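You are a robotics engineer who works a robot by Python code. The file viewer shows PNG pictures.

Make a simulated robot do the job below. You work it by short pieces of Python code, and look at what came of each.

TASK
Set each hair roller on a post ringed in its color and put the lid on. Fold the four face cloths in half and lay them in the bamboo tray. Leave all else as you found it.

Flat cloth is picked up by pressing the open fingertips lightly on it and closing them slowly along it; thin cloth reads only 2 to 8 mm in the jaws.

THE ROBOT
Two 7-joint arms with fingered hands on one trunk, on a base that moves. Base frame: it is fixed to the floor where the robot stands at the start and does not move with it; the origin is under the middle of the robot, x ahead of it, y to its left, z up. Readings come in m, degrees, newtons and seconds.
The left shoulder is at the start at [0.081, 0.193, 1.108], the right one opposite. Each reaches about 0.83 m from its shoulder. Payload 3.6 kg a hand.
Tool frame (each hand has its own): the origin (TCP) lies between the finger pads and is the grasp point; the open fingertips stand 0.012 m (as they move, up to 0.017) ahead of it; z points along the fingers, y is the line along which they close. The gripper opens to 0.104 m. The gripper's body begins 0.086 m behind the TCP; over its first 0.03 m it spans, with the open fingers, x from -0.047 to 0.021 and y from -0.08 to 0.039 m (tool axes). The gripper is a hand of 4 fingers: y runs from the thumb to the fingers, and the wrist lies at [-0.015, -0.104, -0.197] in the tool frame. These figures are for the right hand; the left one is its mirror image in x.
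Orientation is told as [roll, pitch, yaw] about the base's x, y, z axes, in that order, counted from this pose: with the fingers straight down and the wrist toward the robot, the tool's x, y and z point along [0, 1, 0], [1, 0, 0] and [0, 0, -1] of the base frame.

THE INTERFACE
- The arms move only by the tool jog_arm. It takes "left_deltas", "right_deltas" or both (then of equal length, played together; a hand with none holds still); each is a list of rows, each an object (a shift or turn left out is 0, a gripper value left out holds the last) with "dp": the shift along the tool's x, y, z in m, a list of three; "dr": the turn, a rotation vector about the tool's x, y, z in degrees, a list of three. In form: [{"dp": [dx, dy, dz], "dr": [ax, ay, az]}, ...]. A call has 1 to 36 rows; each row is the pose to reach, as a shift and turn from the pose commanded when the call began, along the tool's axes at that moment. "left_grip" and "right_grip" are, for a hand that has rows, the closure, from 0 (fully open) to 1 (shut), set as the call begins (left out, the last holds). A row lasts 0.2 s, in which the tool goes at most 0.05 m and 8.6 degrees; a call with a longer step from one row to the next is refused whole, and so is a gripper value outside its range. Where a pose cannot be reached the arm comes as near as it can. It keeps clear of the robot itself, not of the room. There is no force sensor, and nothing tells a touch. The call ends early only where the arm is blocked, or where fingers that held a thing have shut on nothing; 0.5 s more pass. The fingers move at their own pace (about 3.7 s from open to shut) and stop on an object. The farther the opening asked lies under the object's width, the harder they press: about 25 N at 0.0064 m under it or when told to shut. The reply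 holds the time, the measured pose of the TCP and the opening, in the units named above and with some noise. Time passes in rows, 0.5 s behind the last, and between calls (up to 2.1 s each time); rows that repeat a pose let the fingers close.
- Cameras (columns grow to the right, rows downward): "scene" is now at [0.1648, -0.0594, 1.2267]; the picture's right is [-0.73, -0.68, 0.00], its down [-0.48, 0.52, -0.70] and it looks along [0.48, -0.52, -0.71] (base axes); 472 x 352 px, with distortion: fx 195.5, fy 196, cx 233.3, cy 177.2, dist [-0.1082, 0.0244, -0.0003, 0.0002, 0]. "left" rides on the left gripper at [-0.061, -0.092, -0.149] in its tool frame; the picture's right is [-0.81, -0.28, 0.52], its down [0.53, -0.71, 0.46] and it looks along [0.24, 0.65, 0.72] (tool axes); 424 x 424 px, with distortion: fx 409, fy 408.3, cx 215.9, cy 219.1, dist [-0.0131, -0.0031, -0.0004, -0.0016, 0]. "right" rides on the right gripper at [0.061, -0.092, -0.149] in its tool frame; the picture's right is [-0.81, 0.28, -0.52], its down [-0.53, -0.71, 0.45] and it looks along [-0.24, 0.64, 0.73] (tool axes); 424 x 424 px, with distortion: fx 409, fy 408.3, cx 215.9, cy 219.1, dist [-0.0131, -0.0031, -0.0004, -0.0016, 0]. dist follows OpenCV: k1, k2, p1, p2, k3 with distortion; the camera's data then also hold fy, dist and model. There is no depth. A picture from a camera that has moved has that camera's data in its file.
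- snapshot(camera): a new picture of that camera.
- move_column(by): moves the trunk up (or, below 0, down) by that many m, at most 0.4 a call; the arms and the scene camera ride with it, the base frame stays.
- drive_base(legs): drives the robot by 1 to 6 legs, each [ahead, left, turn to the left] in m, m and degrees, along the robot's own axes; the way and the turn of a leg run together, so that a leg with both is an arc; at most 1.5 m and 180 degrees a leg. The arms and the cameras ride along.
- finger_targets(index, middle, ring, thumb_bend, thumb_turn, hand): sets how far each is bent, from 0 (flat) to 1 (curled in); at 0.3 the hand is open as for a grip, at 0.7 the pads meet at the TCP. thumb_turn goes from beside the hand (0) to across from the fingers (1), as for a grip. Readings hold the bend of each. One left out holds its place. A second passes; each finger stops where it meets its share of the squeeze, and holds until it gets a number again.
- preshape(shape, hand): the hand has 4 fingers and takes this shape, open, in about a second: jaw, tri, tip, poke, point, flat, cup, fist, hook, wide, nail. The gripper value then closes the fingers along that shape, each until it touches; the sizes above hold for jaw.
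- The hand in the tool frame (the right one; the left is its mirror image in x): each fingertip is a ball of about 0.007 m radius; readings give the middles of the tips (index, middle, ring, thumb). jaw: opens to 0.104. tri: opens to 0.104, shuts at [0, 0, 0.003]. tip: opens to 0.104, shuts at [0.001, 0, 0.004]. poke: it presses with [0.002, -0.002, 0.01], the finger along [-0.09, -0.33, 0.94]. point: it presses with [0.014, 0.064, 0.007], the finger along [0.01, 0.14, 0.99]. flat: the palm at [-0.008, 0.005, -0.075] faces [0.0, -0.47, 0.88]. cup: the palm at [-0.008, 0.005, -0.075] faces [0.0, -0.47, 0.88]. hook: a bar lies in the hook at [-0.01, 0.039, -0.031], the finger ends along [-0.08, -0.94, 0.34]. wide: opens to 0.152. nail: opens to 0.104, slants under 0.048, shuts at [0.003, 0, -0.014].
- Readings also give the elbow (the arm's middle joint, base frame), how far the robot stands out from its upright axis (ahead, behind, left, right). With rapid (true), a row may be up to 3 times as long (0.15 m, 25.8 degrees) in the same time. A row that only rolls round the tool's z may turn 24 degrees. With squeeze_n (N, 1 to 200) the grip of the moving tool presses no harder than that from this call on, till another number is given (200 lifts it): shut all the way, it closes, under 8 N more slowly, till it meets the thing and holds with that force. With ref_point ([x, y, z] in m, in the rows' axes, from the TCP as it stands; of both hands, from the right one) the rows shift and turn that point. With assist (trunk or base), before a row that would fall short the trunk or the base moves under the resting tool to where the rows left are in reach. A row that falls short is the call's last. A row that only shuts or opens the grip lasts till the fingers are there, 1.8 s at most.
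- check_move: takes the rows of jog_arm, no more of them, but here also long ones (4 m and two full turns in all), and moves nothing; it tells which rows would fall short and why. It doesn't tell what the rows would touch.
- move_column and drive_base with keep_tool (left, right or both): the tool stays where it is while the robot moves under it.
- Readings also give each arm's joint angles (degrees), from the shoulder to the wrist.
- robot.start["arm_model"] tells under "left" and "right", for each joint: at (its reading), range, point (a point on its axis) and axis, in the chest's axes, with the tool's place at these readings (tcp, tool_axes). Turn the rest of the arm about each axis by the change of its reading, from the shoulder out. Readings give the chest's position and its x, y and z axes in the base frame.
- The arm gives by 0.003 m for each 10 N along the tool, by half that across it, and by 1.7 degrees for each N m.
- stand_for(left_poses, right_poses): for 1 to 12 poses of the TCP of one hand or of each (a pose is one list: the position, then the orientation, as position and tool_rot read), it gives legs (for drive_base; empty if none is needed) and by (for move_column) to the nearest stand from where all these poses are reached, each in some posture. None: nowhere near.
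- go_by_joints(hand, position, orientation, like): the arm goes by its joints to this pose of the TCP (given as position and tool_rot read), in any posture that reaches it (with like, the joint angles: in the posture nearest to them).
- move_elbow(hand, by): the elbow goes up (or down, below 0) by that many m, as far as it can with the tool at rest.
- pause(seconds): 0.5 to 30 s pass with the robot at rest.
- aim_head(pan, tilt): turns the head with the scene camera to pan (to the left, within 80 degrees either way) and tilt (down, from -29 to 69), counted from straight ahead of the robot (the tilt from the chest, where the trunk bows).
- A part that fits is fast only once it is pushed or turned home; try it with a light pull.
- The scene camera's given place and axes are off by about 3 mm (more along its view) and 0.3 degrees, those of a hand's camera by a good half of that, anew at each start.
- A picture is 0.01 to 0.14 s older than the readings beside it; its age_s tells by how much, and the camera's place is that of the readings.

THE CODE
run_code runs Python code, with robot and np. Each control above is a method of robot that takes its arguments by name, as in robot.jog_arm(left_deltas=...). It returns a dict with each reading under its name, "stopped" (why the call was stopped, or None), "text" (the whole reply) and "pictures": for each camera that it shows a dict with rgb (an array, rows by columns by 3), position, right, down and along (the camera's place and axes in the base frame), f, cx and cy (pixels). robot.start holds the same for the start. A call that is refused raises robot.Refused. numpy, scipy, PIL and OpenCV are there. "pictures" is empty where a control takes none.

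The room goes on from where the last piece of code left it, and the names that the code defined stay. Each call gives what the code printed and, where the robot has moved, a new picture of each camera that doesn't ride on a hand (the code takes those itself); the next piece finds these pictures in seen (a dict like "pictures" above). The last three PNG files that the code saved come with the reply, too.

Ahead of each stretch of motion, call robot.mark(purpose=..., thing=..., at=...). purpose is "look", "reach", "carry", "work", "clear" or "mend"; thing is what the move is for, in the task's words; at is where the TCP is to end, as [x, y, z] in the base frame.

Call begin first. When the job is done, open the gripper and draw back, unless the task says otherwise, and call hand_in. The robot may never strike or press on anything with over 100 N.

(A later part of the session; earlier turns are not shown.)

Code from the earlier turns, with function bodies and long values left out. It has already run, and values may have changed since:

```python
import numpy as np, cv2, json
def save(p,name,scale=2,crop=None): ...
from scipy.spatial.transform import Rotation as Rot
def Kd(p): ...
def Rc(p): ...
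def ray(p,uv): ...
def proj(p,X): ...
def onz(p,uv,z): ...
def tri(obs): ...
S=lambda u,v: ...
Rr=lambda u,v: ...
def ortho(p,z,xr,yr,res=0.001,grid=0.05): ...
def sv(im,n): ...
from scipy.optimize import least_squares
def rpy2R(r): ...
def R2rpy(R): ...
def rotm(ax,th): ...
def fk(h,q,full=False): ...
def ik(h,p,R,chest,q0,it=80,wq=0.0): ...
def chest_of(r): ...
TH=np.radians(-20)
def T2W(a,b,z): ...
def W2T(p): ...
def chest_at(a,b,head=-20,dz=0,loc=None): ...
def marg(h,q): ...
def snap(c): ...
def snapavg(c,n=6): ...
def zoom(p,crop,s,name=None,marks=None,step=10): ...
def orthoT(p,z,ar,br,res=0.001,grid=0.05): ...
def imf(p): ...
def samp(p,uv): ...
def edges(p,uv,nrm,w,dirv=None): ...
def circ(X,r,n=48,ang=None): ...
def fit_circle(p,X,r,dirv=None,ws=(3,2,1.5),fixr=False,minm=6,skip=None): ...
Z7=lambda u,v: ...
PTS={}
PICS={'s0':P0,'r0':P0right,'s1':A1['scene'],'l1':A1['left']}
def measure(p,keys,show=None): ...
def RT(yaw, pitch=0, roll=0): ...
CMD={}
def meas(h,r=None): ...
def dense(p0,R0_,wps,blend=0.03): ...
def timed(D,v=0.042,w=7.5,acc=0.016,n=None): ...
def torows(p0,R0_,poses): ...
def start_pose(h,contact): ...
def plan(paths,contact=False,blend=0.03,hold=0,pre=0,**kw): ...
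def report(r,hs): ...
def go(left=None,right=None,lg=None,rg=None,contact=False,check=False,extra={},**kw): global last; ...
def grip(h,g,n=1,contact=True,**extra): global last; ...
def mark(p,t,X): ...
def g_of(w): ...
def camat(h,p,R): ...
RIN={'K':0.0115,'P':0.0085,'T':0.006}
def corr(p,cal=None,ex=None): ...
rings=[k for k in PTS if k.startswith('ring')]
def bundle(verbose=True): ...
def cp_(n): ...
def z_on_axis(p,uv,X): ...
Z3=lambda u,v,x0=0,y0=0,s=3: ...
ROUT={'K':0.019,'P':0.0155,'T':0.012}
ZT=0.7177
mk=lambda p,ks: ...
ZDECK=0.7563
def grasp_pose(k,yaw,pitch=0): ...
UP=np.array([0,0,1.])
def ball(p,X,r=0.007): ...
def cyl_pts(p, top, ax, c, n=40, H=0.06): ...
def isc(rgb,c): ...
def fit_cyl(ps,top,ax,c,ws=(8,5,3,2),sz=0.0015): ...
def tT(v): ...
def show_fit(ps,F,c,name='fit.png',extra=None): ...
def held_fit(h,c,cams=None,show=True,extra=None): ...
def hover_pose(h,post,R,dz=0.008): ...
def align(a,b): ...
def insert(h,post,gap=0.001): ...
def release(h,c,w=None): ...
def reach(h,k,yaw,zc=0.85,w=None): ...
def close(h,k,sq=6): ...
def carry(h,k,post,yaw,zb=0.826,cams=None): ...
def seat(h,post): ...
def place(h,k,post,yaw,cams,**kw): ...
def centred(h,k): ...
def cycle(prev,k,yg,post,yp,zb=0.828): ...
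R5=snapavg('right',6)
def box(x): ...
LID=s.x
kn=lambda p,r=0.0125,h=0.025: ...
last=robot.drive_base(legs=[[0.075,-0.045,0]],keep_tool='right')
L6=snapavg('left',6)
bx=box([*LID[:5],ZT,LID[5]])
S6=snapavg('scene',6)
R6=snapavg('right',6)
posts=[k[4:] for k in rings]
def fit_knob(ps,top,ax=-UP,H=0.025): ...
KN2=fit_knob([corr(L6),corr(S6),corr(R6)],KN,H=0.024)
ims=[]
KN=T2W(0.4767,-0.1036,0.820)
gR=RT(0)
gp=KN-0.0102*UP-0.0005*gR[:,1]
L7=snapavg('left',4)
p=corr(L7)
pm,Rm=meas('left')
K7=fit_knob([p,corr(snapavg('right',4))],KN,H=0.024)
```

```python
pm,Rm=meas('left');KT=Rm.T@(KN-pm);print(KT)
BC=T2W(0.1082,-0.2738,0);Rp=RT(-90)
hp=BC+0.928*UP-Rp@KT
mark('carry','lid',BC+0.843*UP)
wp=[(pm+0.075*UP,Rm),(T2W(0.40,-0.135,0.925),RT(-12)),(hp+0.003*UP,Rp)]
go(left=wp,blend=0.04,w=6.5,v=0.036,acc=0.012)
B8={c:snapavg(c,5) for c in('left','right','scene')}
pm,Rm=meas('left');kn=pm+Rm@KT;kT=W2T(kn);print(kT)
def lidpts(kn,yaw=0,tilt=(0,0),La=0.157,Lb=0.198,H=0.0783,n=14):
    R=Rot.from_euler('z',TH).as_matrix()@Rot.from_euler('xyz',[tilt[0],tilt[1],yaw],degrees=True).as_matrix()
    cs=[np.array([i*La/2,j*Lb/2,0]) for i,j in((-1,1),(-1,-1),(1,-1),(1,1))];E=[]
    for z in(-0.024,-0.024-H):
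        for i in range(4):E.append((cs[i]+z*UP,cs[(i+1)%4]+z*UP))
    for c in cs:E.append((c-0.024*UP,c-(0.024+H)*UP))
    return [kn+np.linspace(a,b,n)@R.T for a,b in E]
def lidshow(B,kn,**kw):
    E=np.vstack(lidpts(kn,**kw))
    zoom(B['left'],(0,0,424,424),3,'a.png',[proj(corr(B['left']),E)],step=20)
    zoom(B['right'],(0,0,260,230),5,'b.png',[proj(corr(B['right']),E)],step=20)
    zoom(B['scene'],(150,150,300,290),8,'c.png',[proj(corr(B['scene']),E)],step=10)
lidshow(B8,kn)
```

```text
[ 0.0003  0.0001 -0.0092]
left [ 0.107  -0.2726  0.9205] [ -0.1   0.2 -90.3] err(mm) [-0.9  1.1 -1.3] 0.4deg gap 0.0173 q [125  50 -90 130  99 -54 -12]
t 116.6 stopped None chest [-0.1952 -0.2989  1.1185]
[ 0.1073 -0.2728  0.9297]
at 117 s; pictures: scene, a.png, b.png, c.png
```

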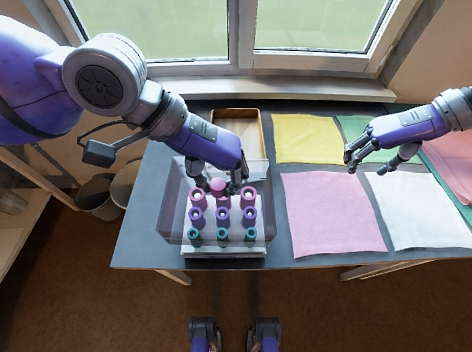

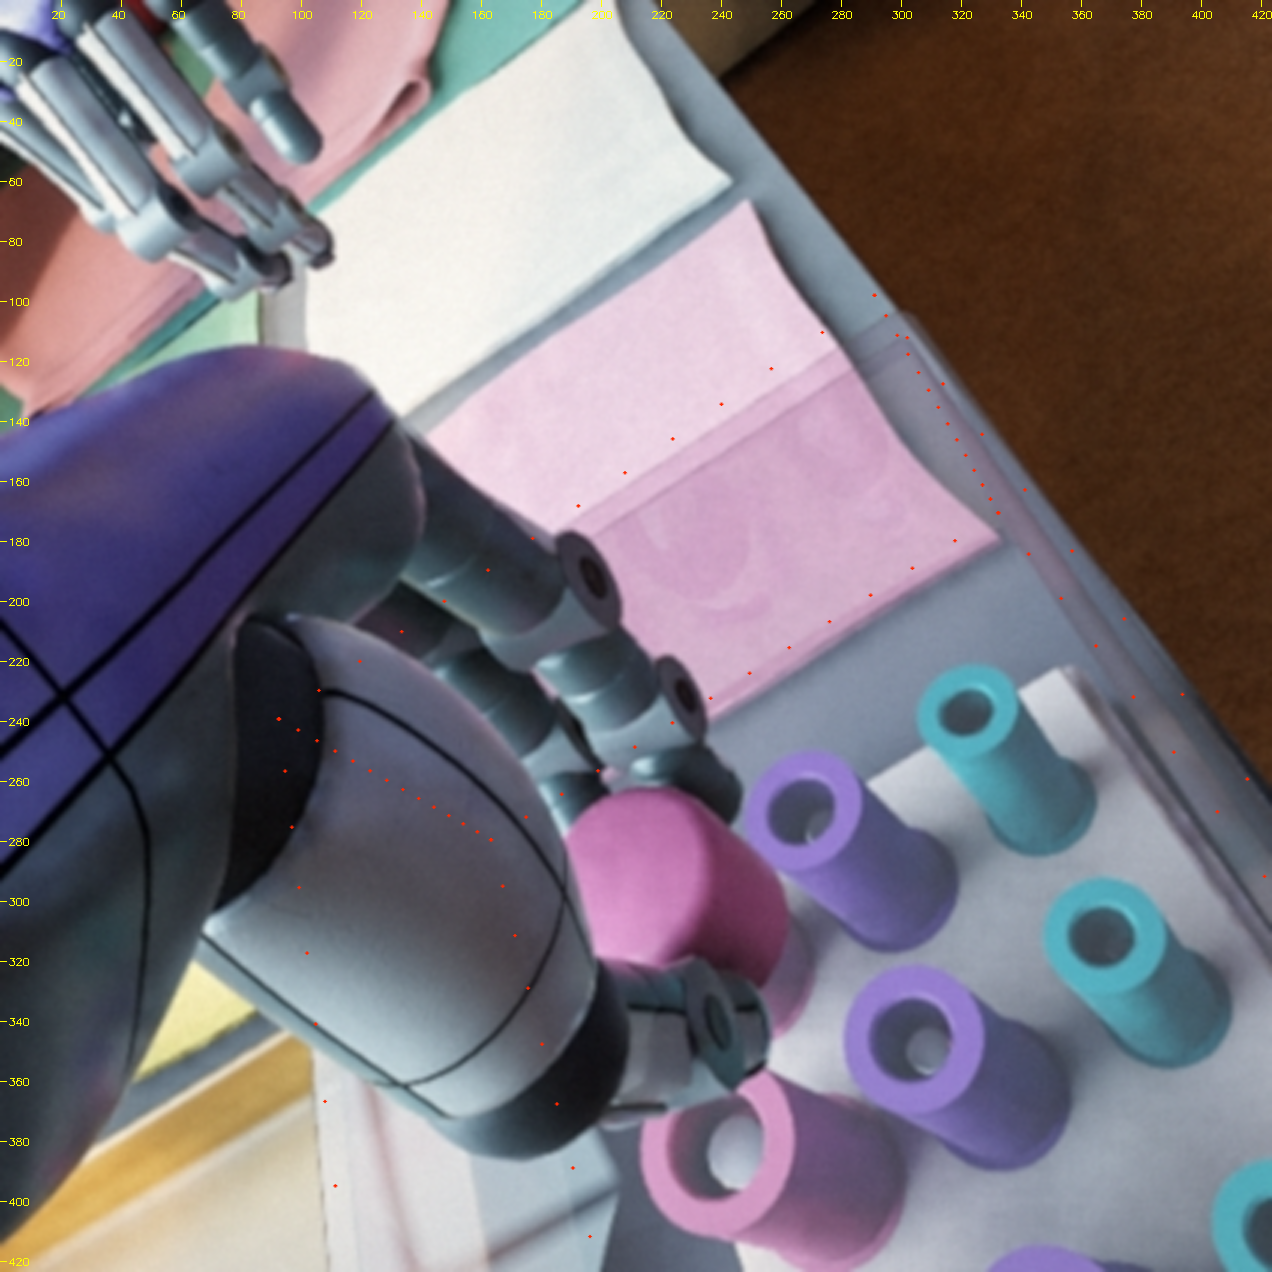

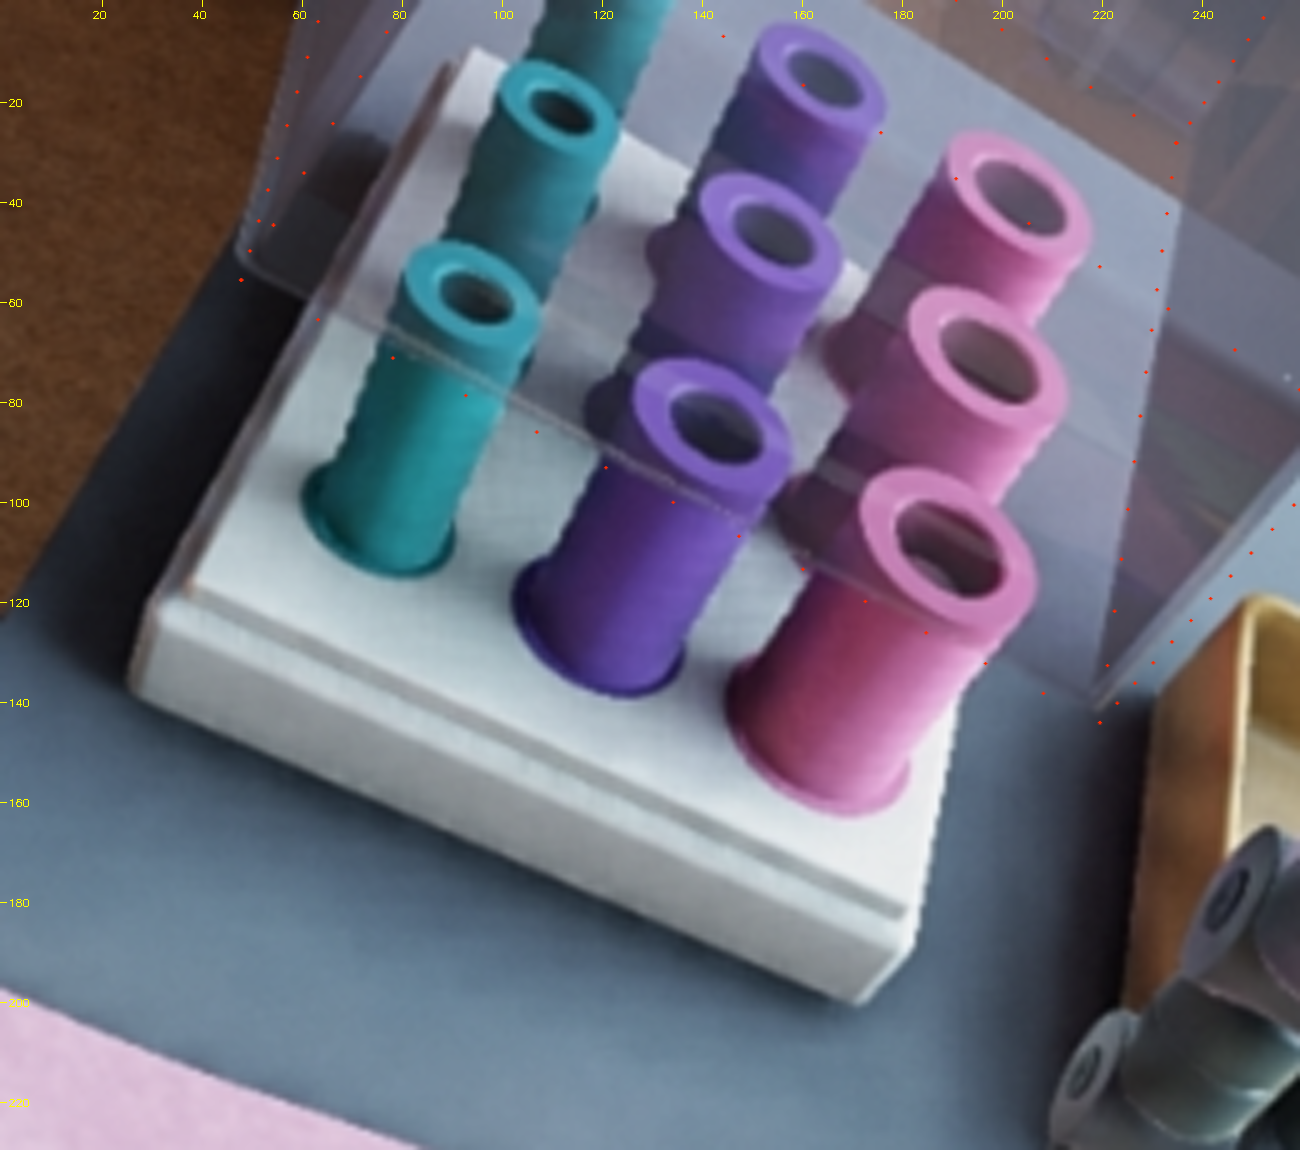

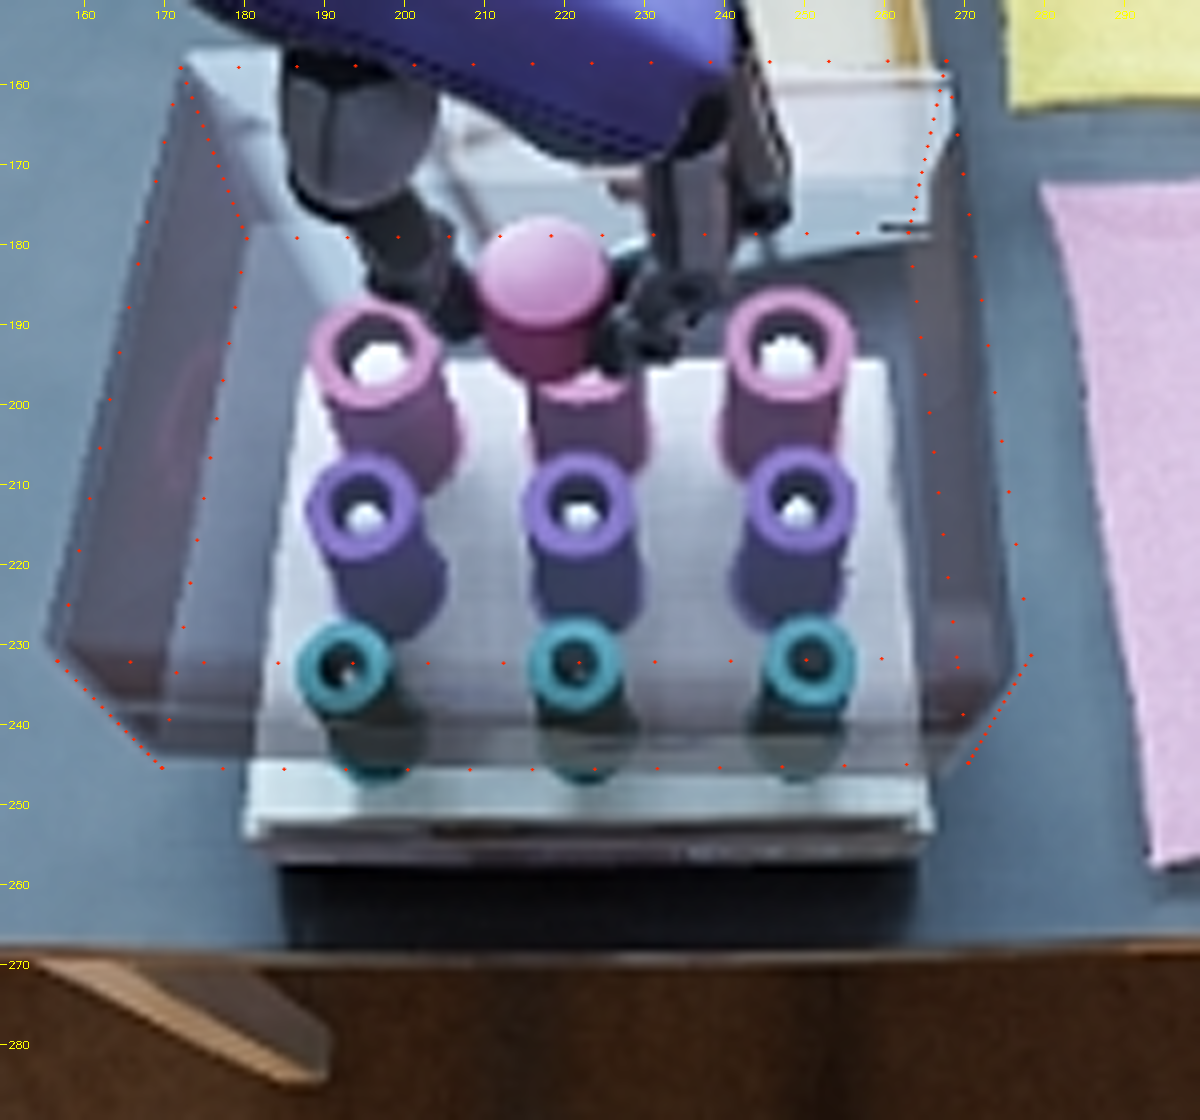

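```python
def lidR(x): return Rot.from_euler('z',TH).as_matrix()@Rot.from_euler('xyz',x[3:6],degrees=True).as_matrix()
LD=np.array([0.157,0.198,0.0783])
def lidc(x,k,D=None):
    D=LD if D is None else D
    i={'F':-1,'B':1}[k[0]];j={'L':1,'R':-1}[k[1]]
    return x[:3]+lidR(x)@np.array([i*D[0]/2,j*D[1]/2,-0.024-(D[2] if k[2]=='b' else 0)])
def fit_lid(B,pts,lines,x0,free=False):
    C={c:corr(B[c]) for c in B}
    def f(y):
        D=y[6:] if free else LD;r=[]
        for c,k,uv in pts: r+=list((proj(C[c],lidc(y,k,D))-uv)/(0.5 if c=='scene' else 1.2))
        for c,k1,k2,uvs in lines:
            A=lidc(y,k1,D);Bq=lidc(y,k2,D);n=np.cross(A-C[c]['position'],Bq-C[c]['position']);n/=np.linalg.norm(n)
            r+=list(ray(C[c],np.array(uvs))@n*C[c]['f']/(0.4 if c=='scene' else 0.7))
        r+=list((y[:3]-x0[:3])/np.array([0.0012,0.0012,0.0015]))
        if free:r+=list((y[6:]-LD)/0.003)
        return np.array(r)
    s=least_squares(f,np.r_[x0,LD] if free else x0,x_scale=[1e-3]*3+[1]*3+([1e-3]*3 if free else []))
    x=s.x;D=x[6:] if free else LD
    print('knob',W2T(x[:3]),'rpy',x[3:6].round(2),'dims',D,'res',s.fun.round(1));print('bottom centre',W2T(x[:3]+lidR(x)@[0,0,-0.024-D[2]]));return x
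Zs=lambda u,v:Z3(u,v,150,150,8);Zr=lambda u,v:Z3(u,v,0,0,5);Zl=lambda u,v:Z3(u,v,0,0,3)
pts=[('scene',k,Zs(*uv)) for k,uv in dict(FLt=(45,642),FRt=(1020,668),BLt=(183,50),BRt=(952,72),FLb=(152,757),FRb=(950,778)).items()]
pts+=[('right','BRb',Zr(1100,714)),('right','FRb',Zr(232,259)),('left','FRt',Zl(908,307))]
lines=[('right','FRb','BRb',[Zr(300,295),Zr(640,474),Zr(1050,688)]),('right','BRb','BRt',[Zr(1295,462),Zr(1150,645)]),('left','FRt','BRt',[Zl(600,508),Zl(830,353)]),('left','FRt','FLt',[Zl(1272,788),Zl(980,398)])]
x=fit_lid(B8,pts,lines,np.r_[kn,0,0,0],free=True)
lidshow(B8,x[:3],yaw=x[5],tilt=x[3:5],La=x[6],Lb=x[7],H=x[8])
```

```text
knob [ 0.1054 -0.2731  0.9307] rpy [ 1.7  -0.93 -1.37] dims [0.1576 0.196  0.0775] res [ 0.6  3.  -1.5  3.   0.7  0.3 -0.8  0.1 -1.8 -0.2 -1.3 -0.2 -1.5 -0.9 -0.   0.3 -0.7 -1.3 -0.3  0.2  0.1 -2.2  0.8 -1.1 -0.3 -1.5 -1.  -1.6  0.3
  0.7  0.2 -0.7 -0.3]
bottom centre [ 0.1071 -0.2701  0.8293]
at 117 s; pictures: a.png, b.png, c.png
```

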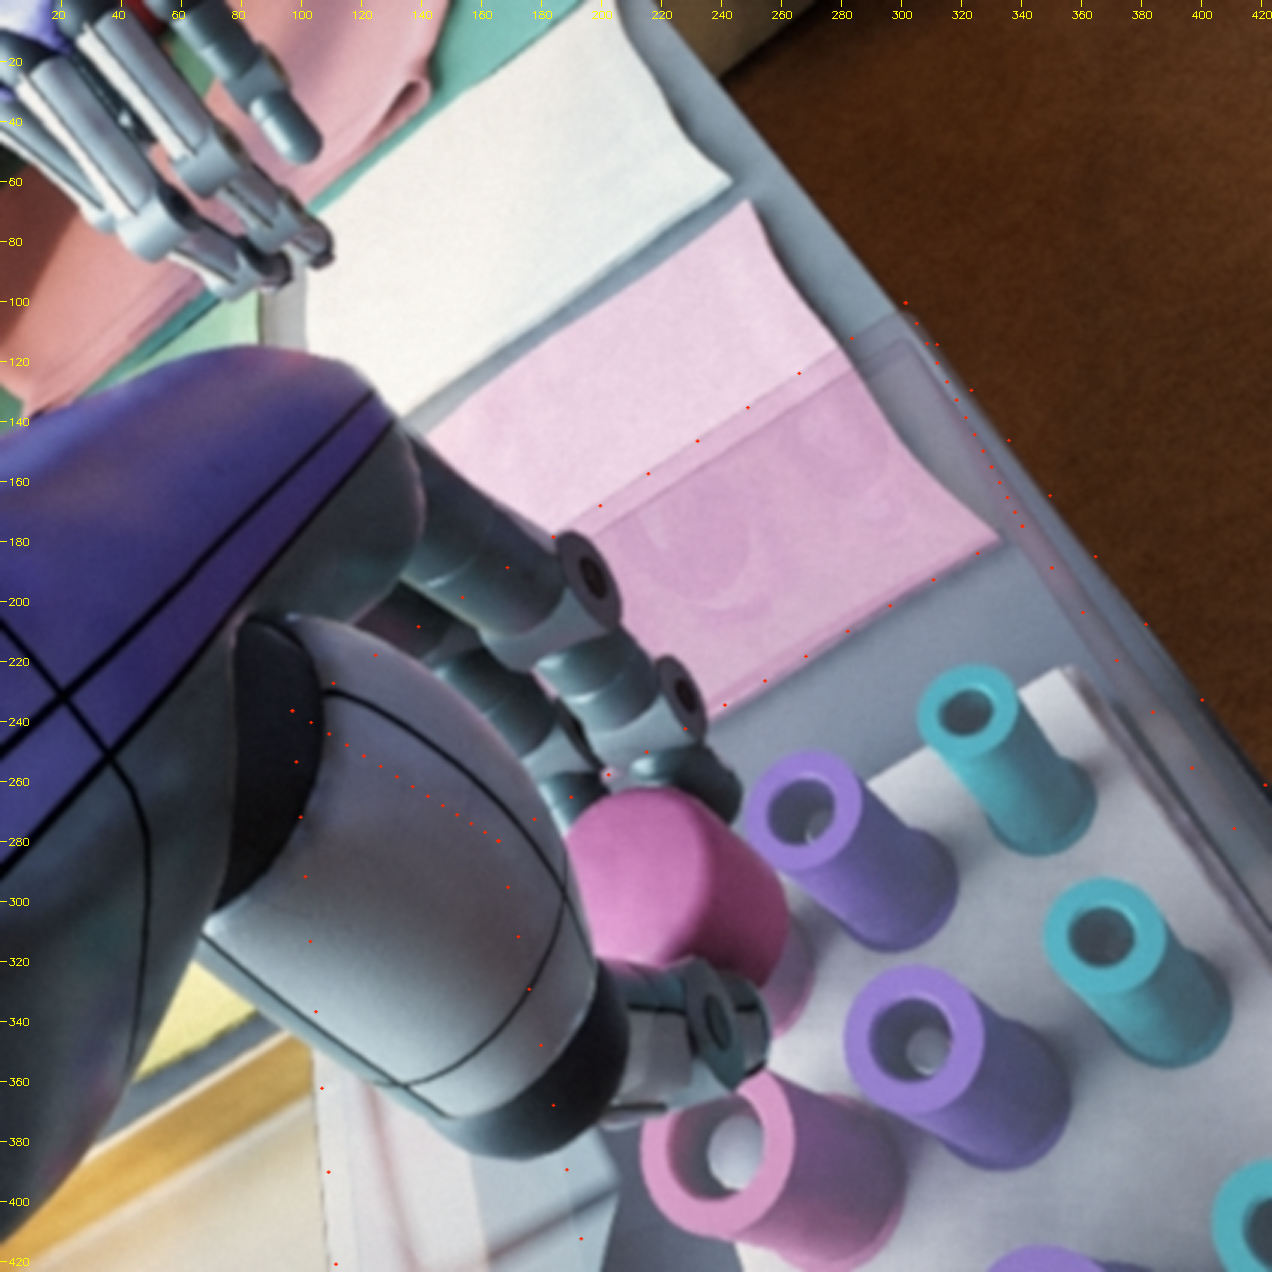

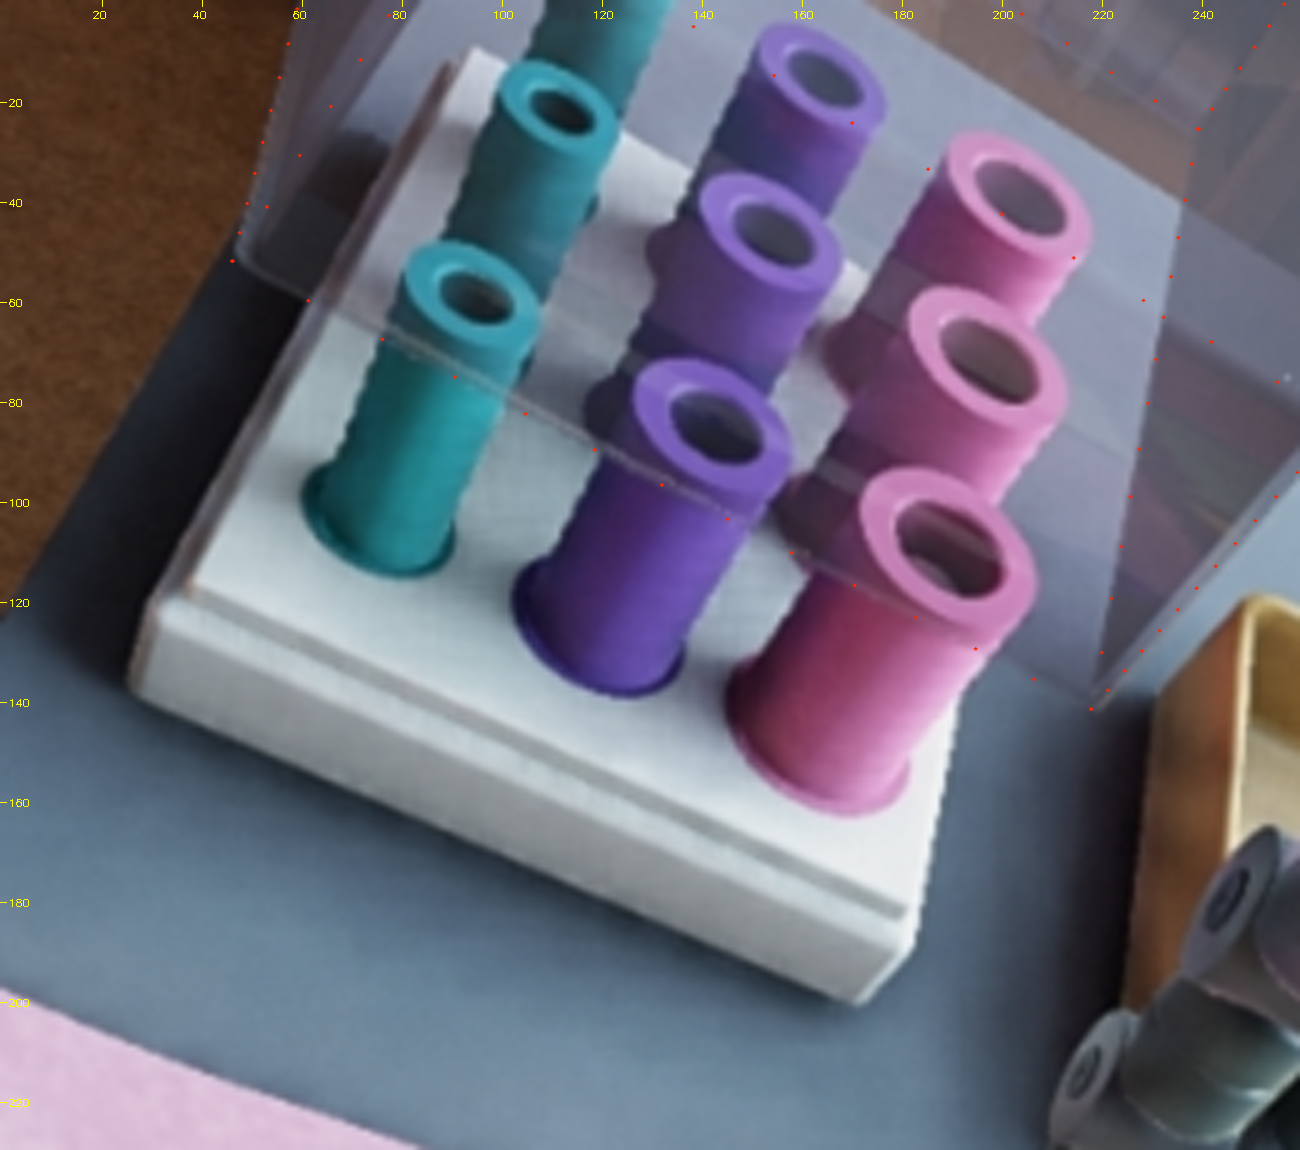

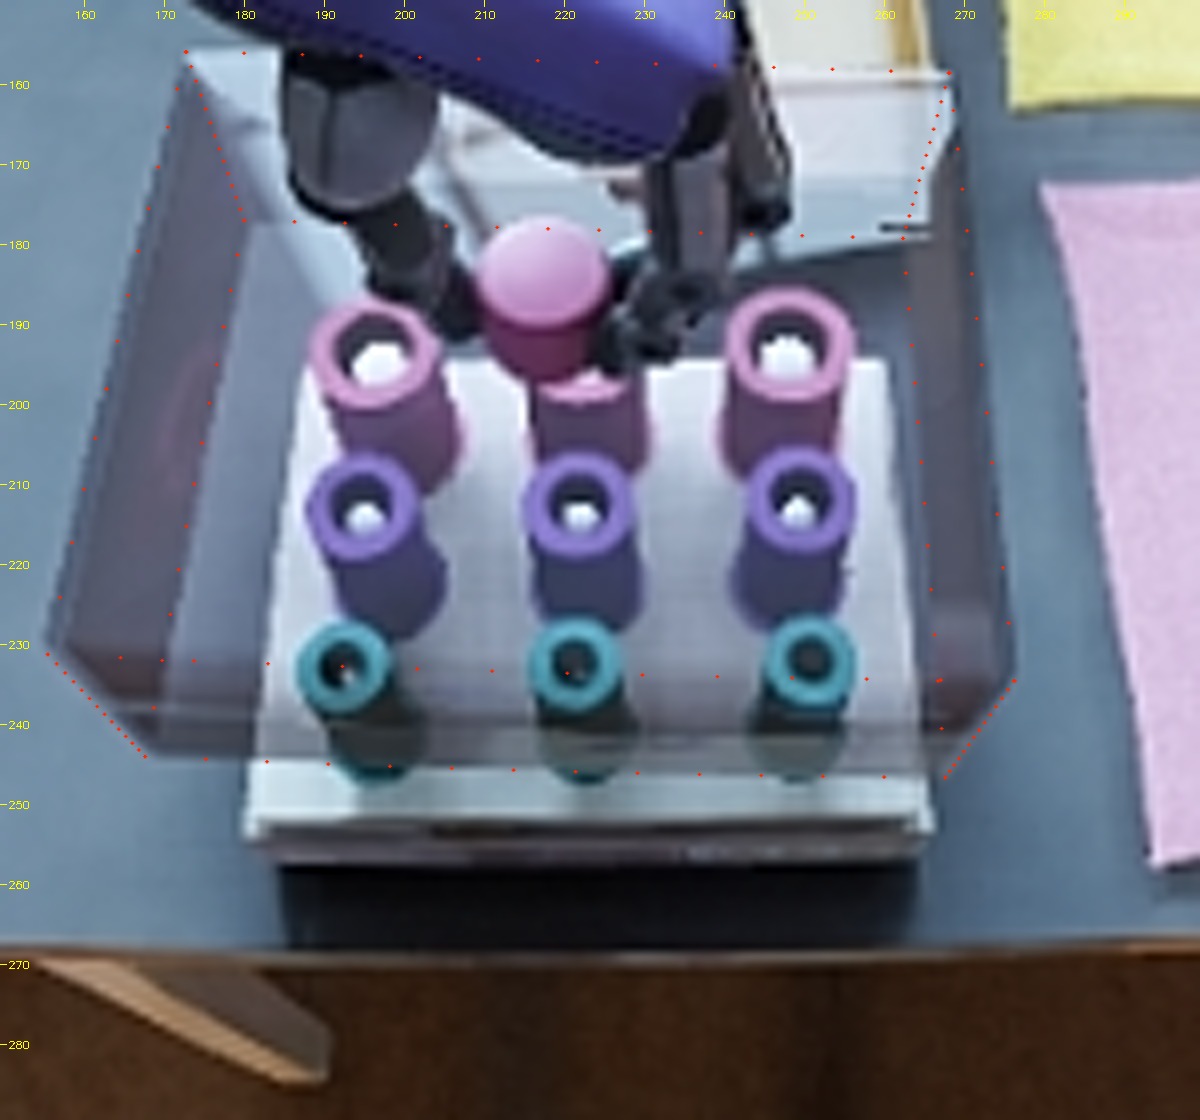

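```python
p=corr(B8['right'])
for n,uv in dict(deckFR=(195,582),deckBR=(905,905)).items(): print(n,W2T(onz(p,Zr(*uv),ZDECK)))
p=cp_('r3');print('r3 right edge',W2T(onz(p,Z3(300,102,0,225,6),ZDECK)),W2T(onz(p,Z3(1100,158,0,225,6),ZDECK)))
LD=x[6:].copy();pm,Rm=meas('left');LH=(Rm.T@(x[:3]-pm),Rm.T@lidR(x))
def lid_tcp(zb,c=BC):
    Rl=Rot.from_euler('z',TH+np.radians(0.1)).as_matrix();R=Rl@LH[1].T
    return c+(zb+0.024+LD[2])*UP-R@LH[0],R
w1=lid_tcp(0.818);w2=lid_tcp(0.7625)
go(left=[(*w1,0.01),(*w2,0.014)],blend=0.004)
B9={c:snapavg(c,6) for c in('left','right','scene')}
pm,Rm=meas('left');kn=pm+Rm@LH[0];e=Rot.from_matrix(Rot.from_euler('z',-TH).as_matrix()@Rm@LH[1]).as_euler('xyz',degrees=True);print(W2T(kn),e)
lidshow(B9,kn,yaw=e[2],tilt=e[:2],La=LD[0],Lb=LD[1],H=LD[2])
```

```text
deckFR [ 0.0354 -0.3698  0.7563]
deckBR [ 0.1816 -0.3694  0.7563]
r3 right edge [ 0.0636 -0.3696  0.7563] [ 0.1719 -0.3695  0.7563]
left [ 0.1102 -0.2733  0.853 ] [ -0.9  -1.5 -88.5] err(mm) [ 0.6  0.4 -0.8] 0.4deg gap 0.0175 q [116  50 -96 129  89 -46 -12]
t 118.3 stopped None chest [-0.1953 -0.2989  1.1186]
[ 0.1088 -0.2734  0.8632] [-0.0106 -0.1587  0.4393]
at 118 s; pictures: scene, a.png, b.png, c.png
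```

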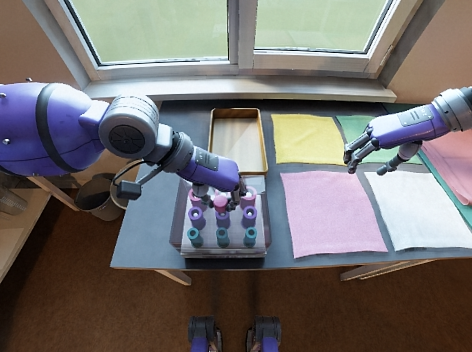

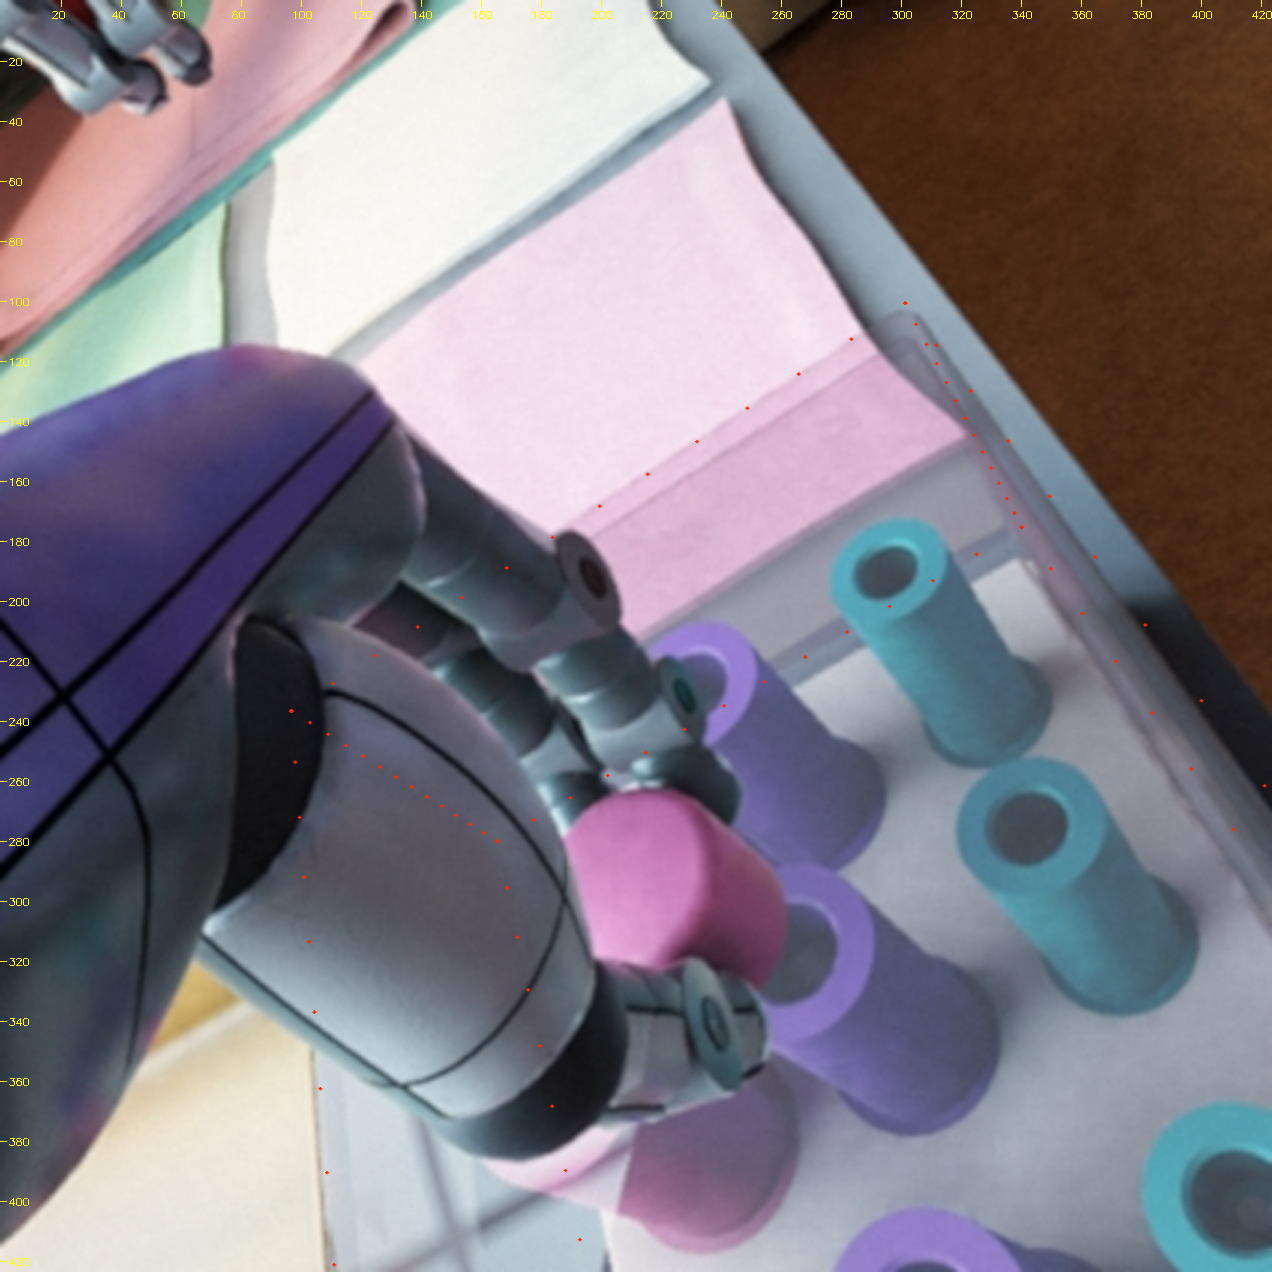

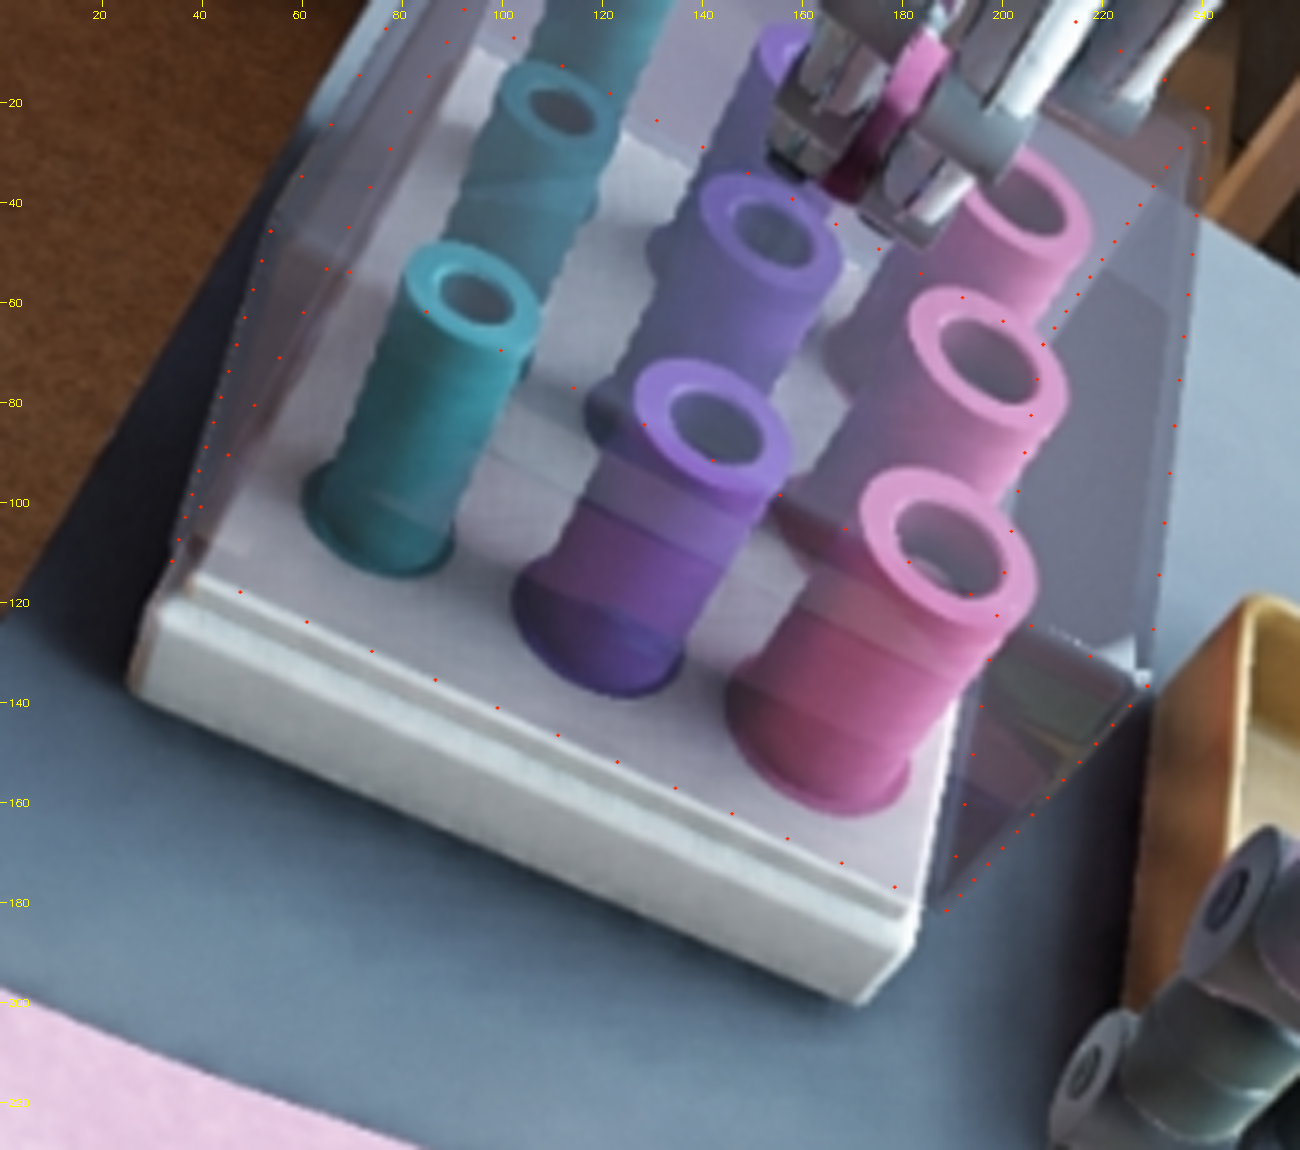

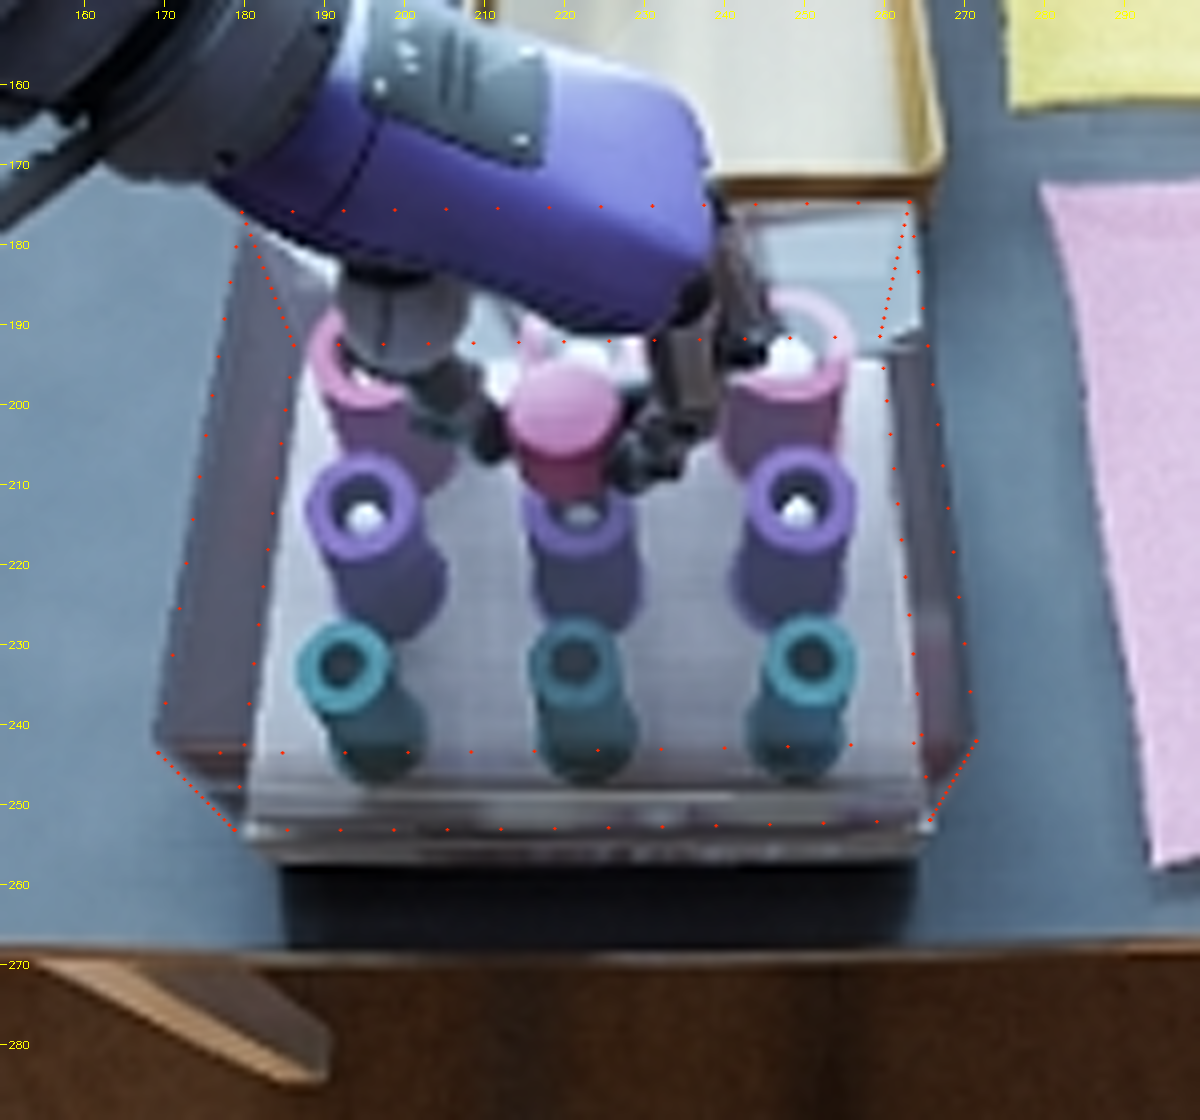

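```python
p=corr(B9['right'])
for uv in((550,757),(880,908)):
    v=ray(p,Zr(*uv));o=W2T(p['position']);vt=tT(v);print('step foot',o+vt*(-0.3695-o[1])/vt[1])
BC=T2W(0.1084,-0.2742,0)
go(left=[(*lid_tcp(0.759,BC),0.004),(*lid_tcp(0.749,BC),0.005)],blend=0.001,hold=1)
B10={c:snapavg(c,6) for c in('left','right','scene')}
pm,Rm=meas('left');kn=pm+Rm@LH[0];e=Rot.from_matrix(Rot.from_euler('z',-TH).as_matrix()@Rm@LH[1]).as_euler('xyz',degrees=True);print(W2T(kn),e)
lidshow(B10,BC+(0.752+0.024+LD[2])*UP,La=LD[0],Lb=LD[1],H=LD[2])
zoom(B10['right'],(15,85,215,215),7,'a.png',step=20)
```

```text
step foot [ 0.1048 -0.3695  0.7526]
step foot [ 0.1777 -0.3695  0.7524]
left [ 0.1095 -0.2742  0.8411] [ -1.   -1.4 -89. ] err(mm) [-0.3 -0.1  0.8] 0.2deg gap 0.0175 q [115  50 -97 128  88 -45 -13]
t 119.2 stopped None chest [-0.1954 -0.299   1.1186]
[ 0.1081 -0.2743  0.8513] [ 0.0876 -0.0569 -0.0634]
at 119 s; pictures: scene, b.png, c.png, a.png
```

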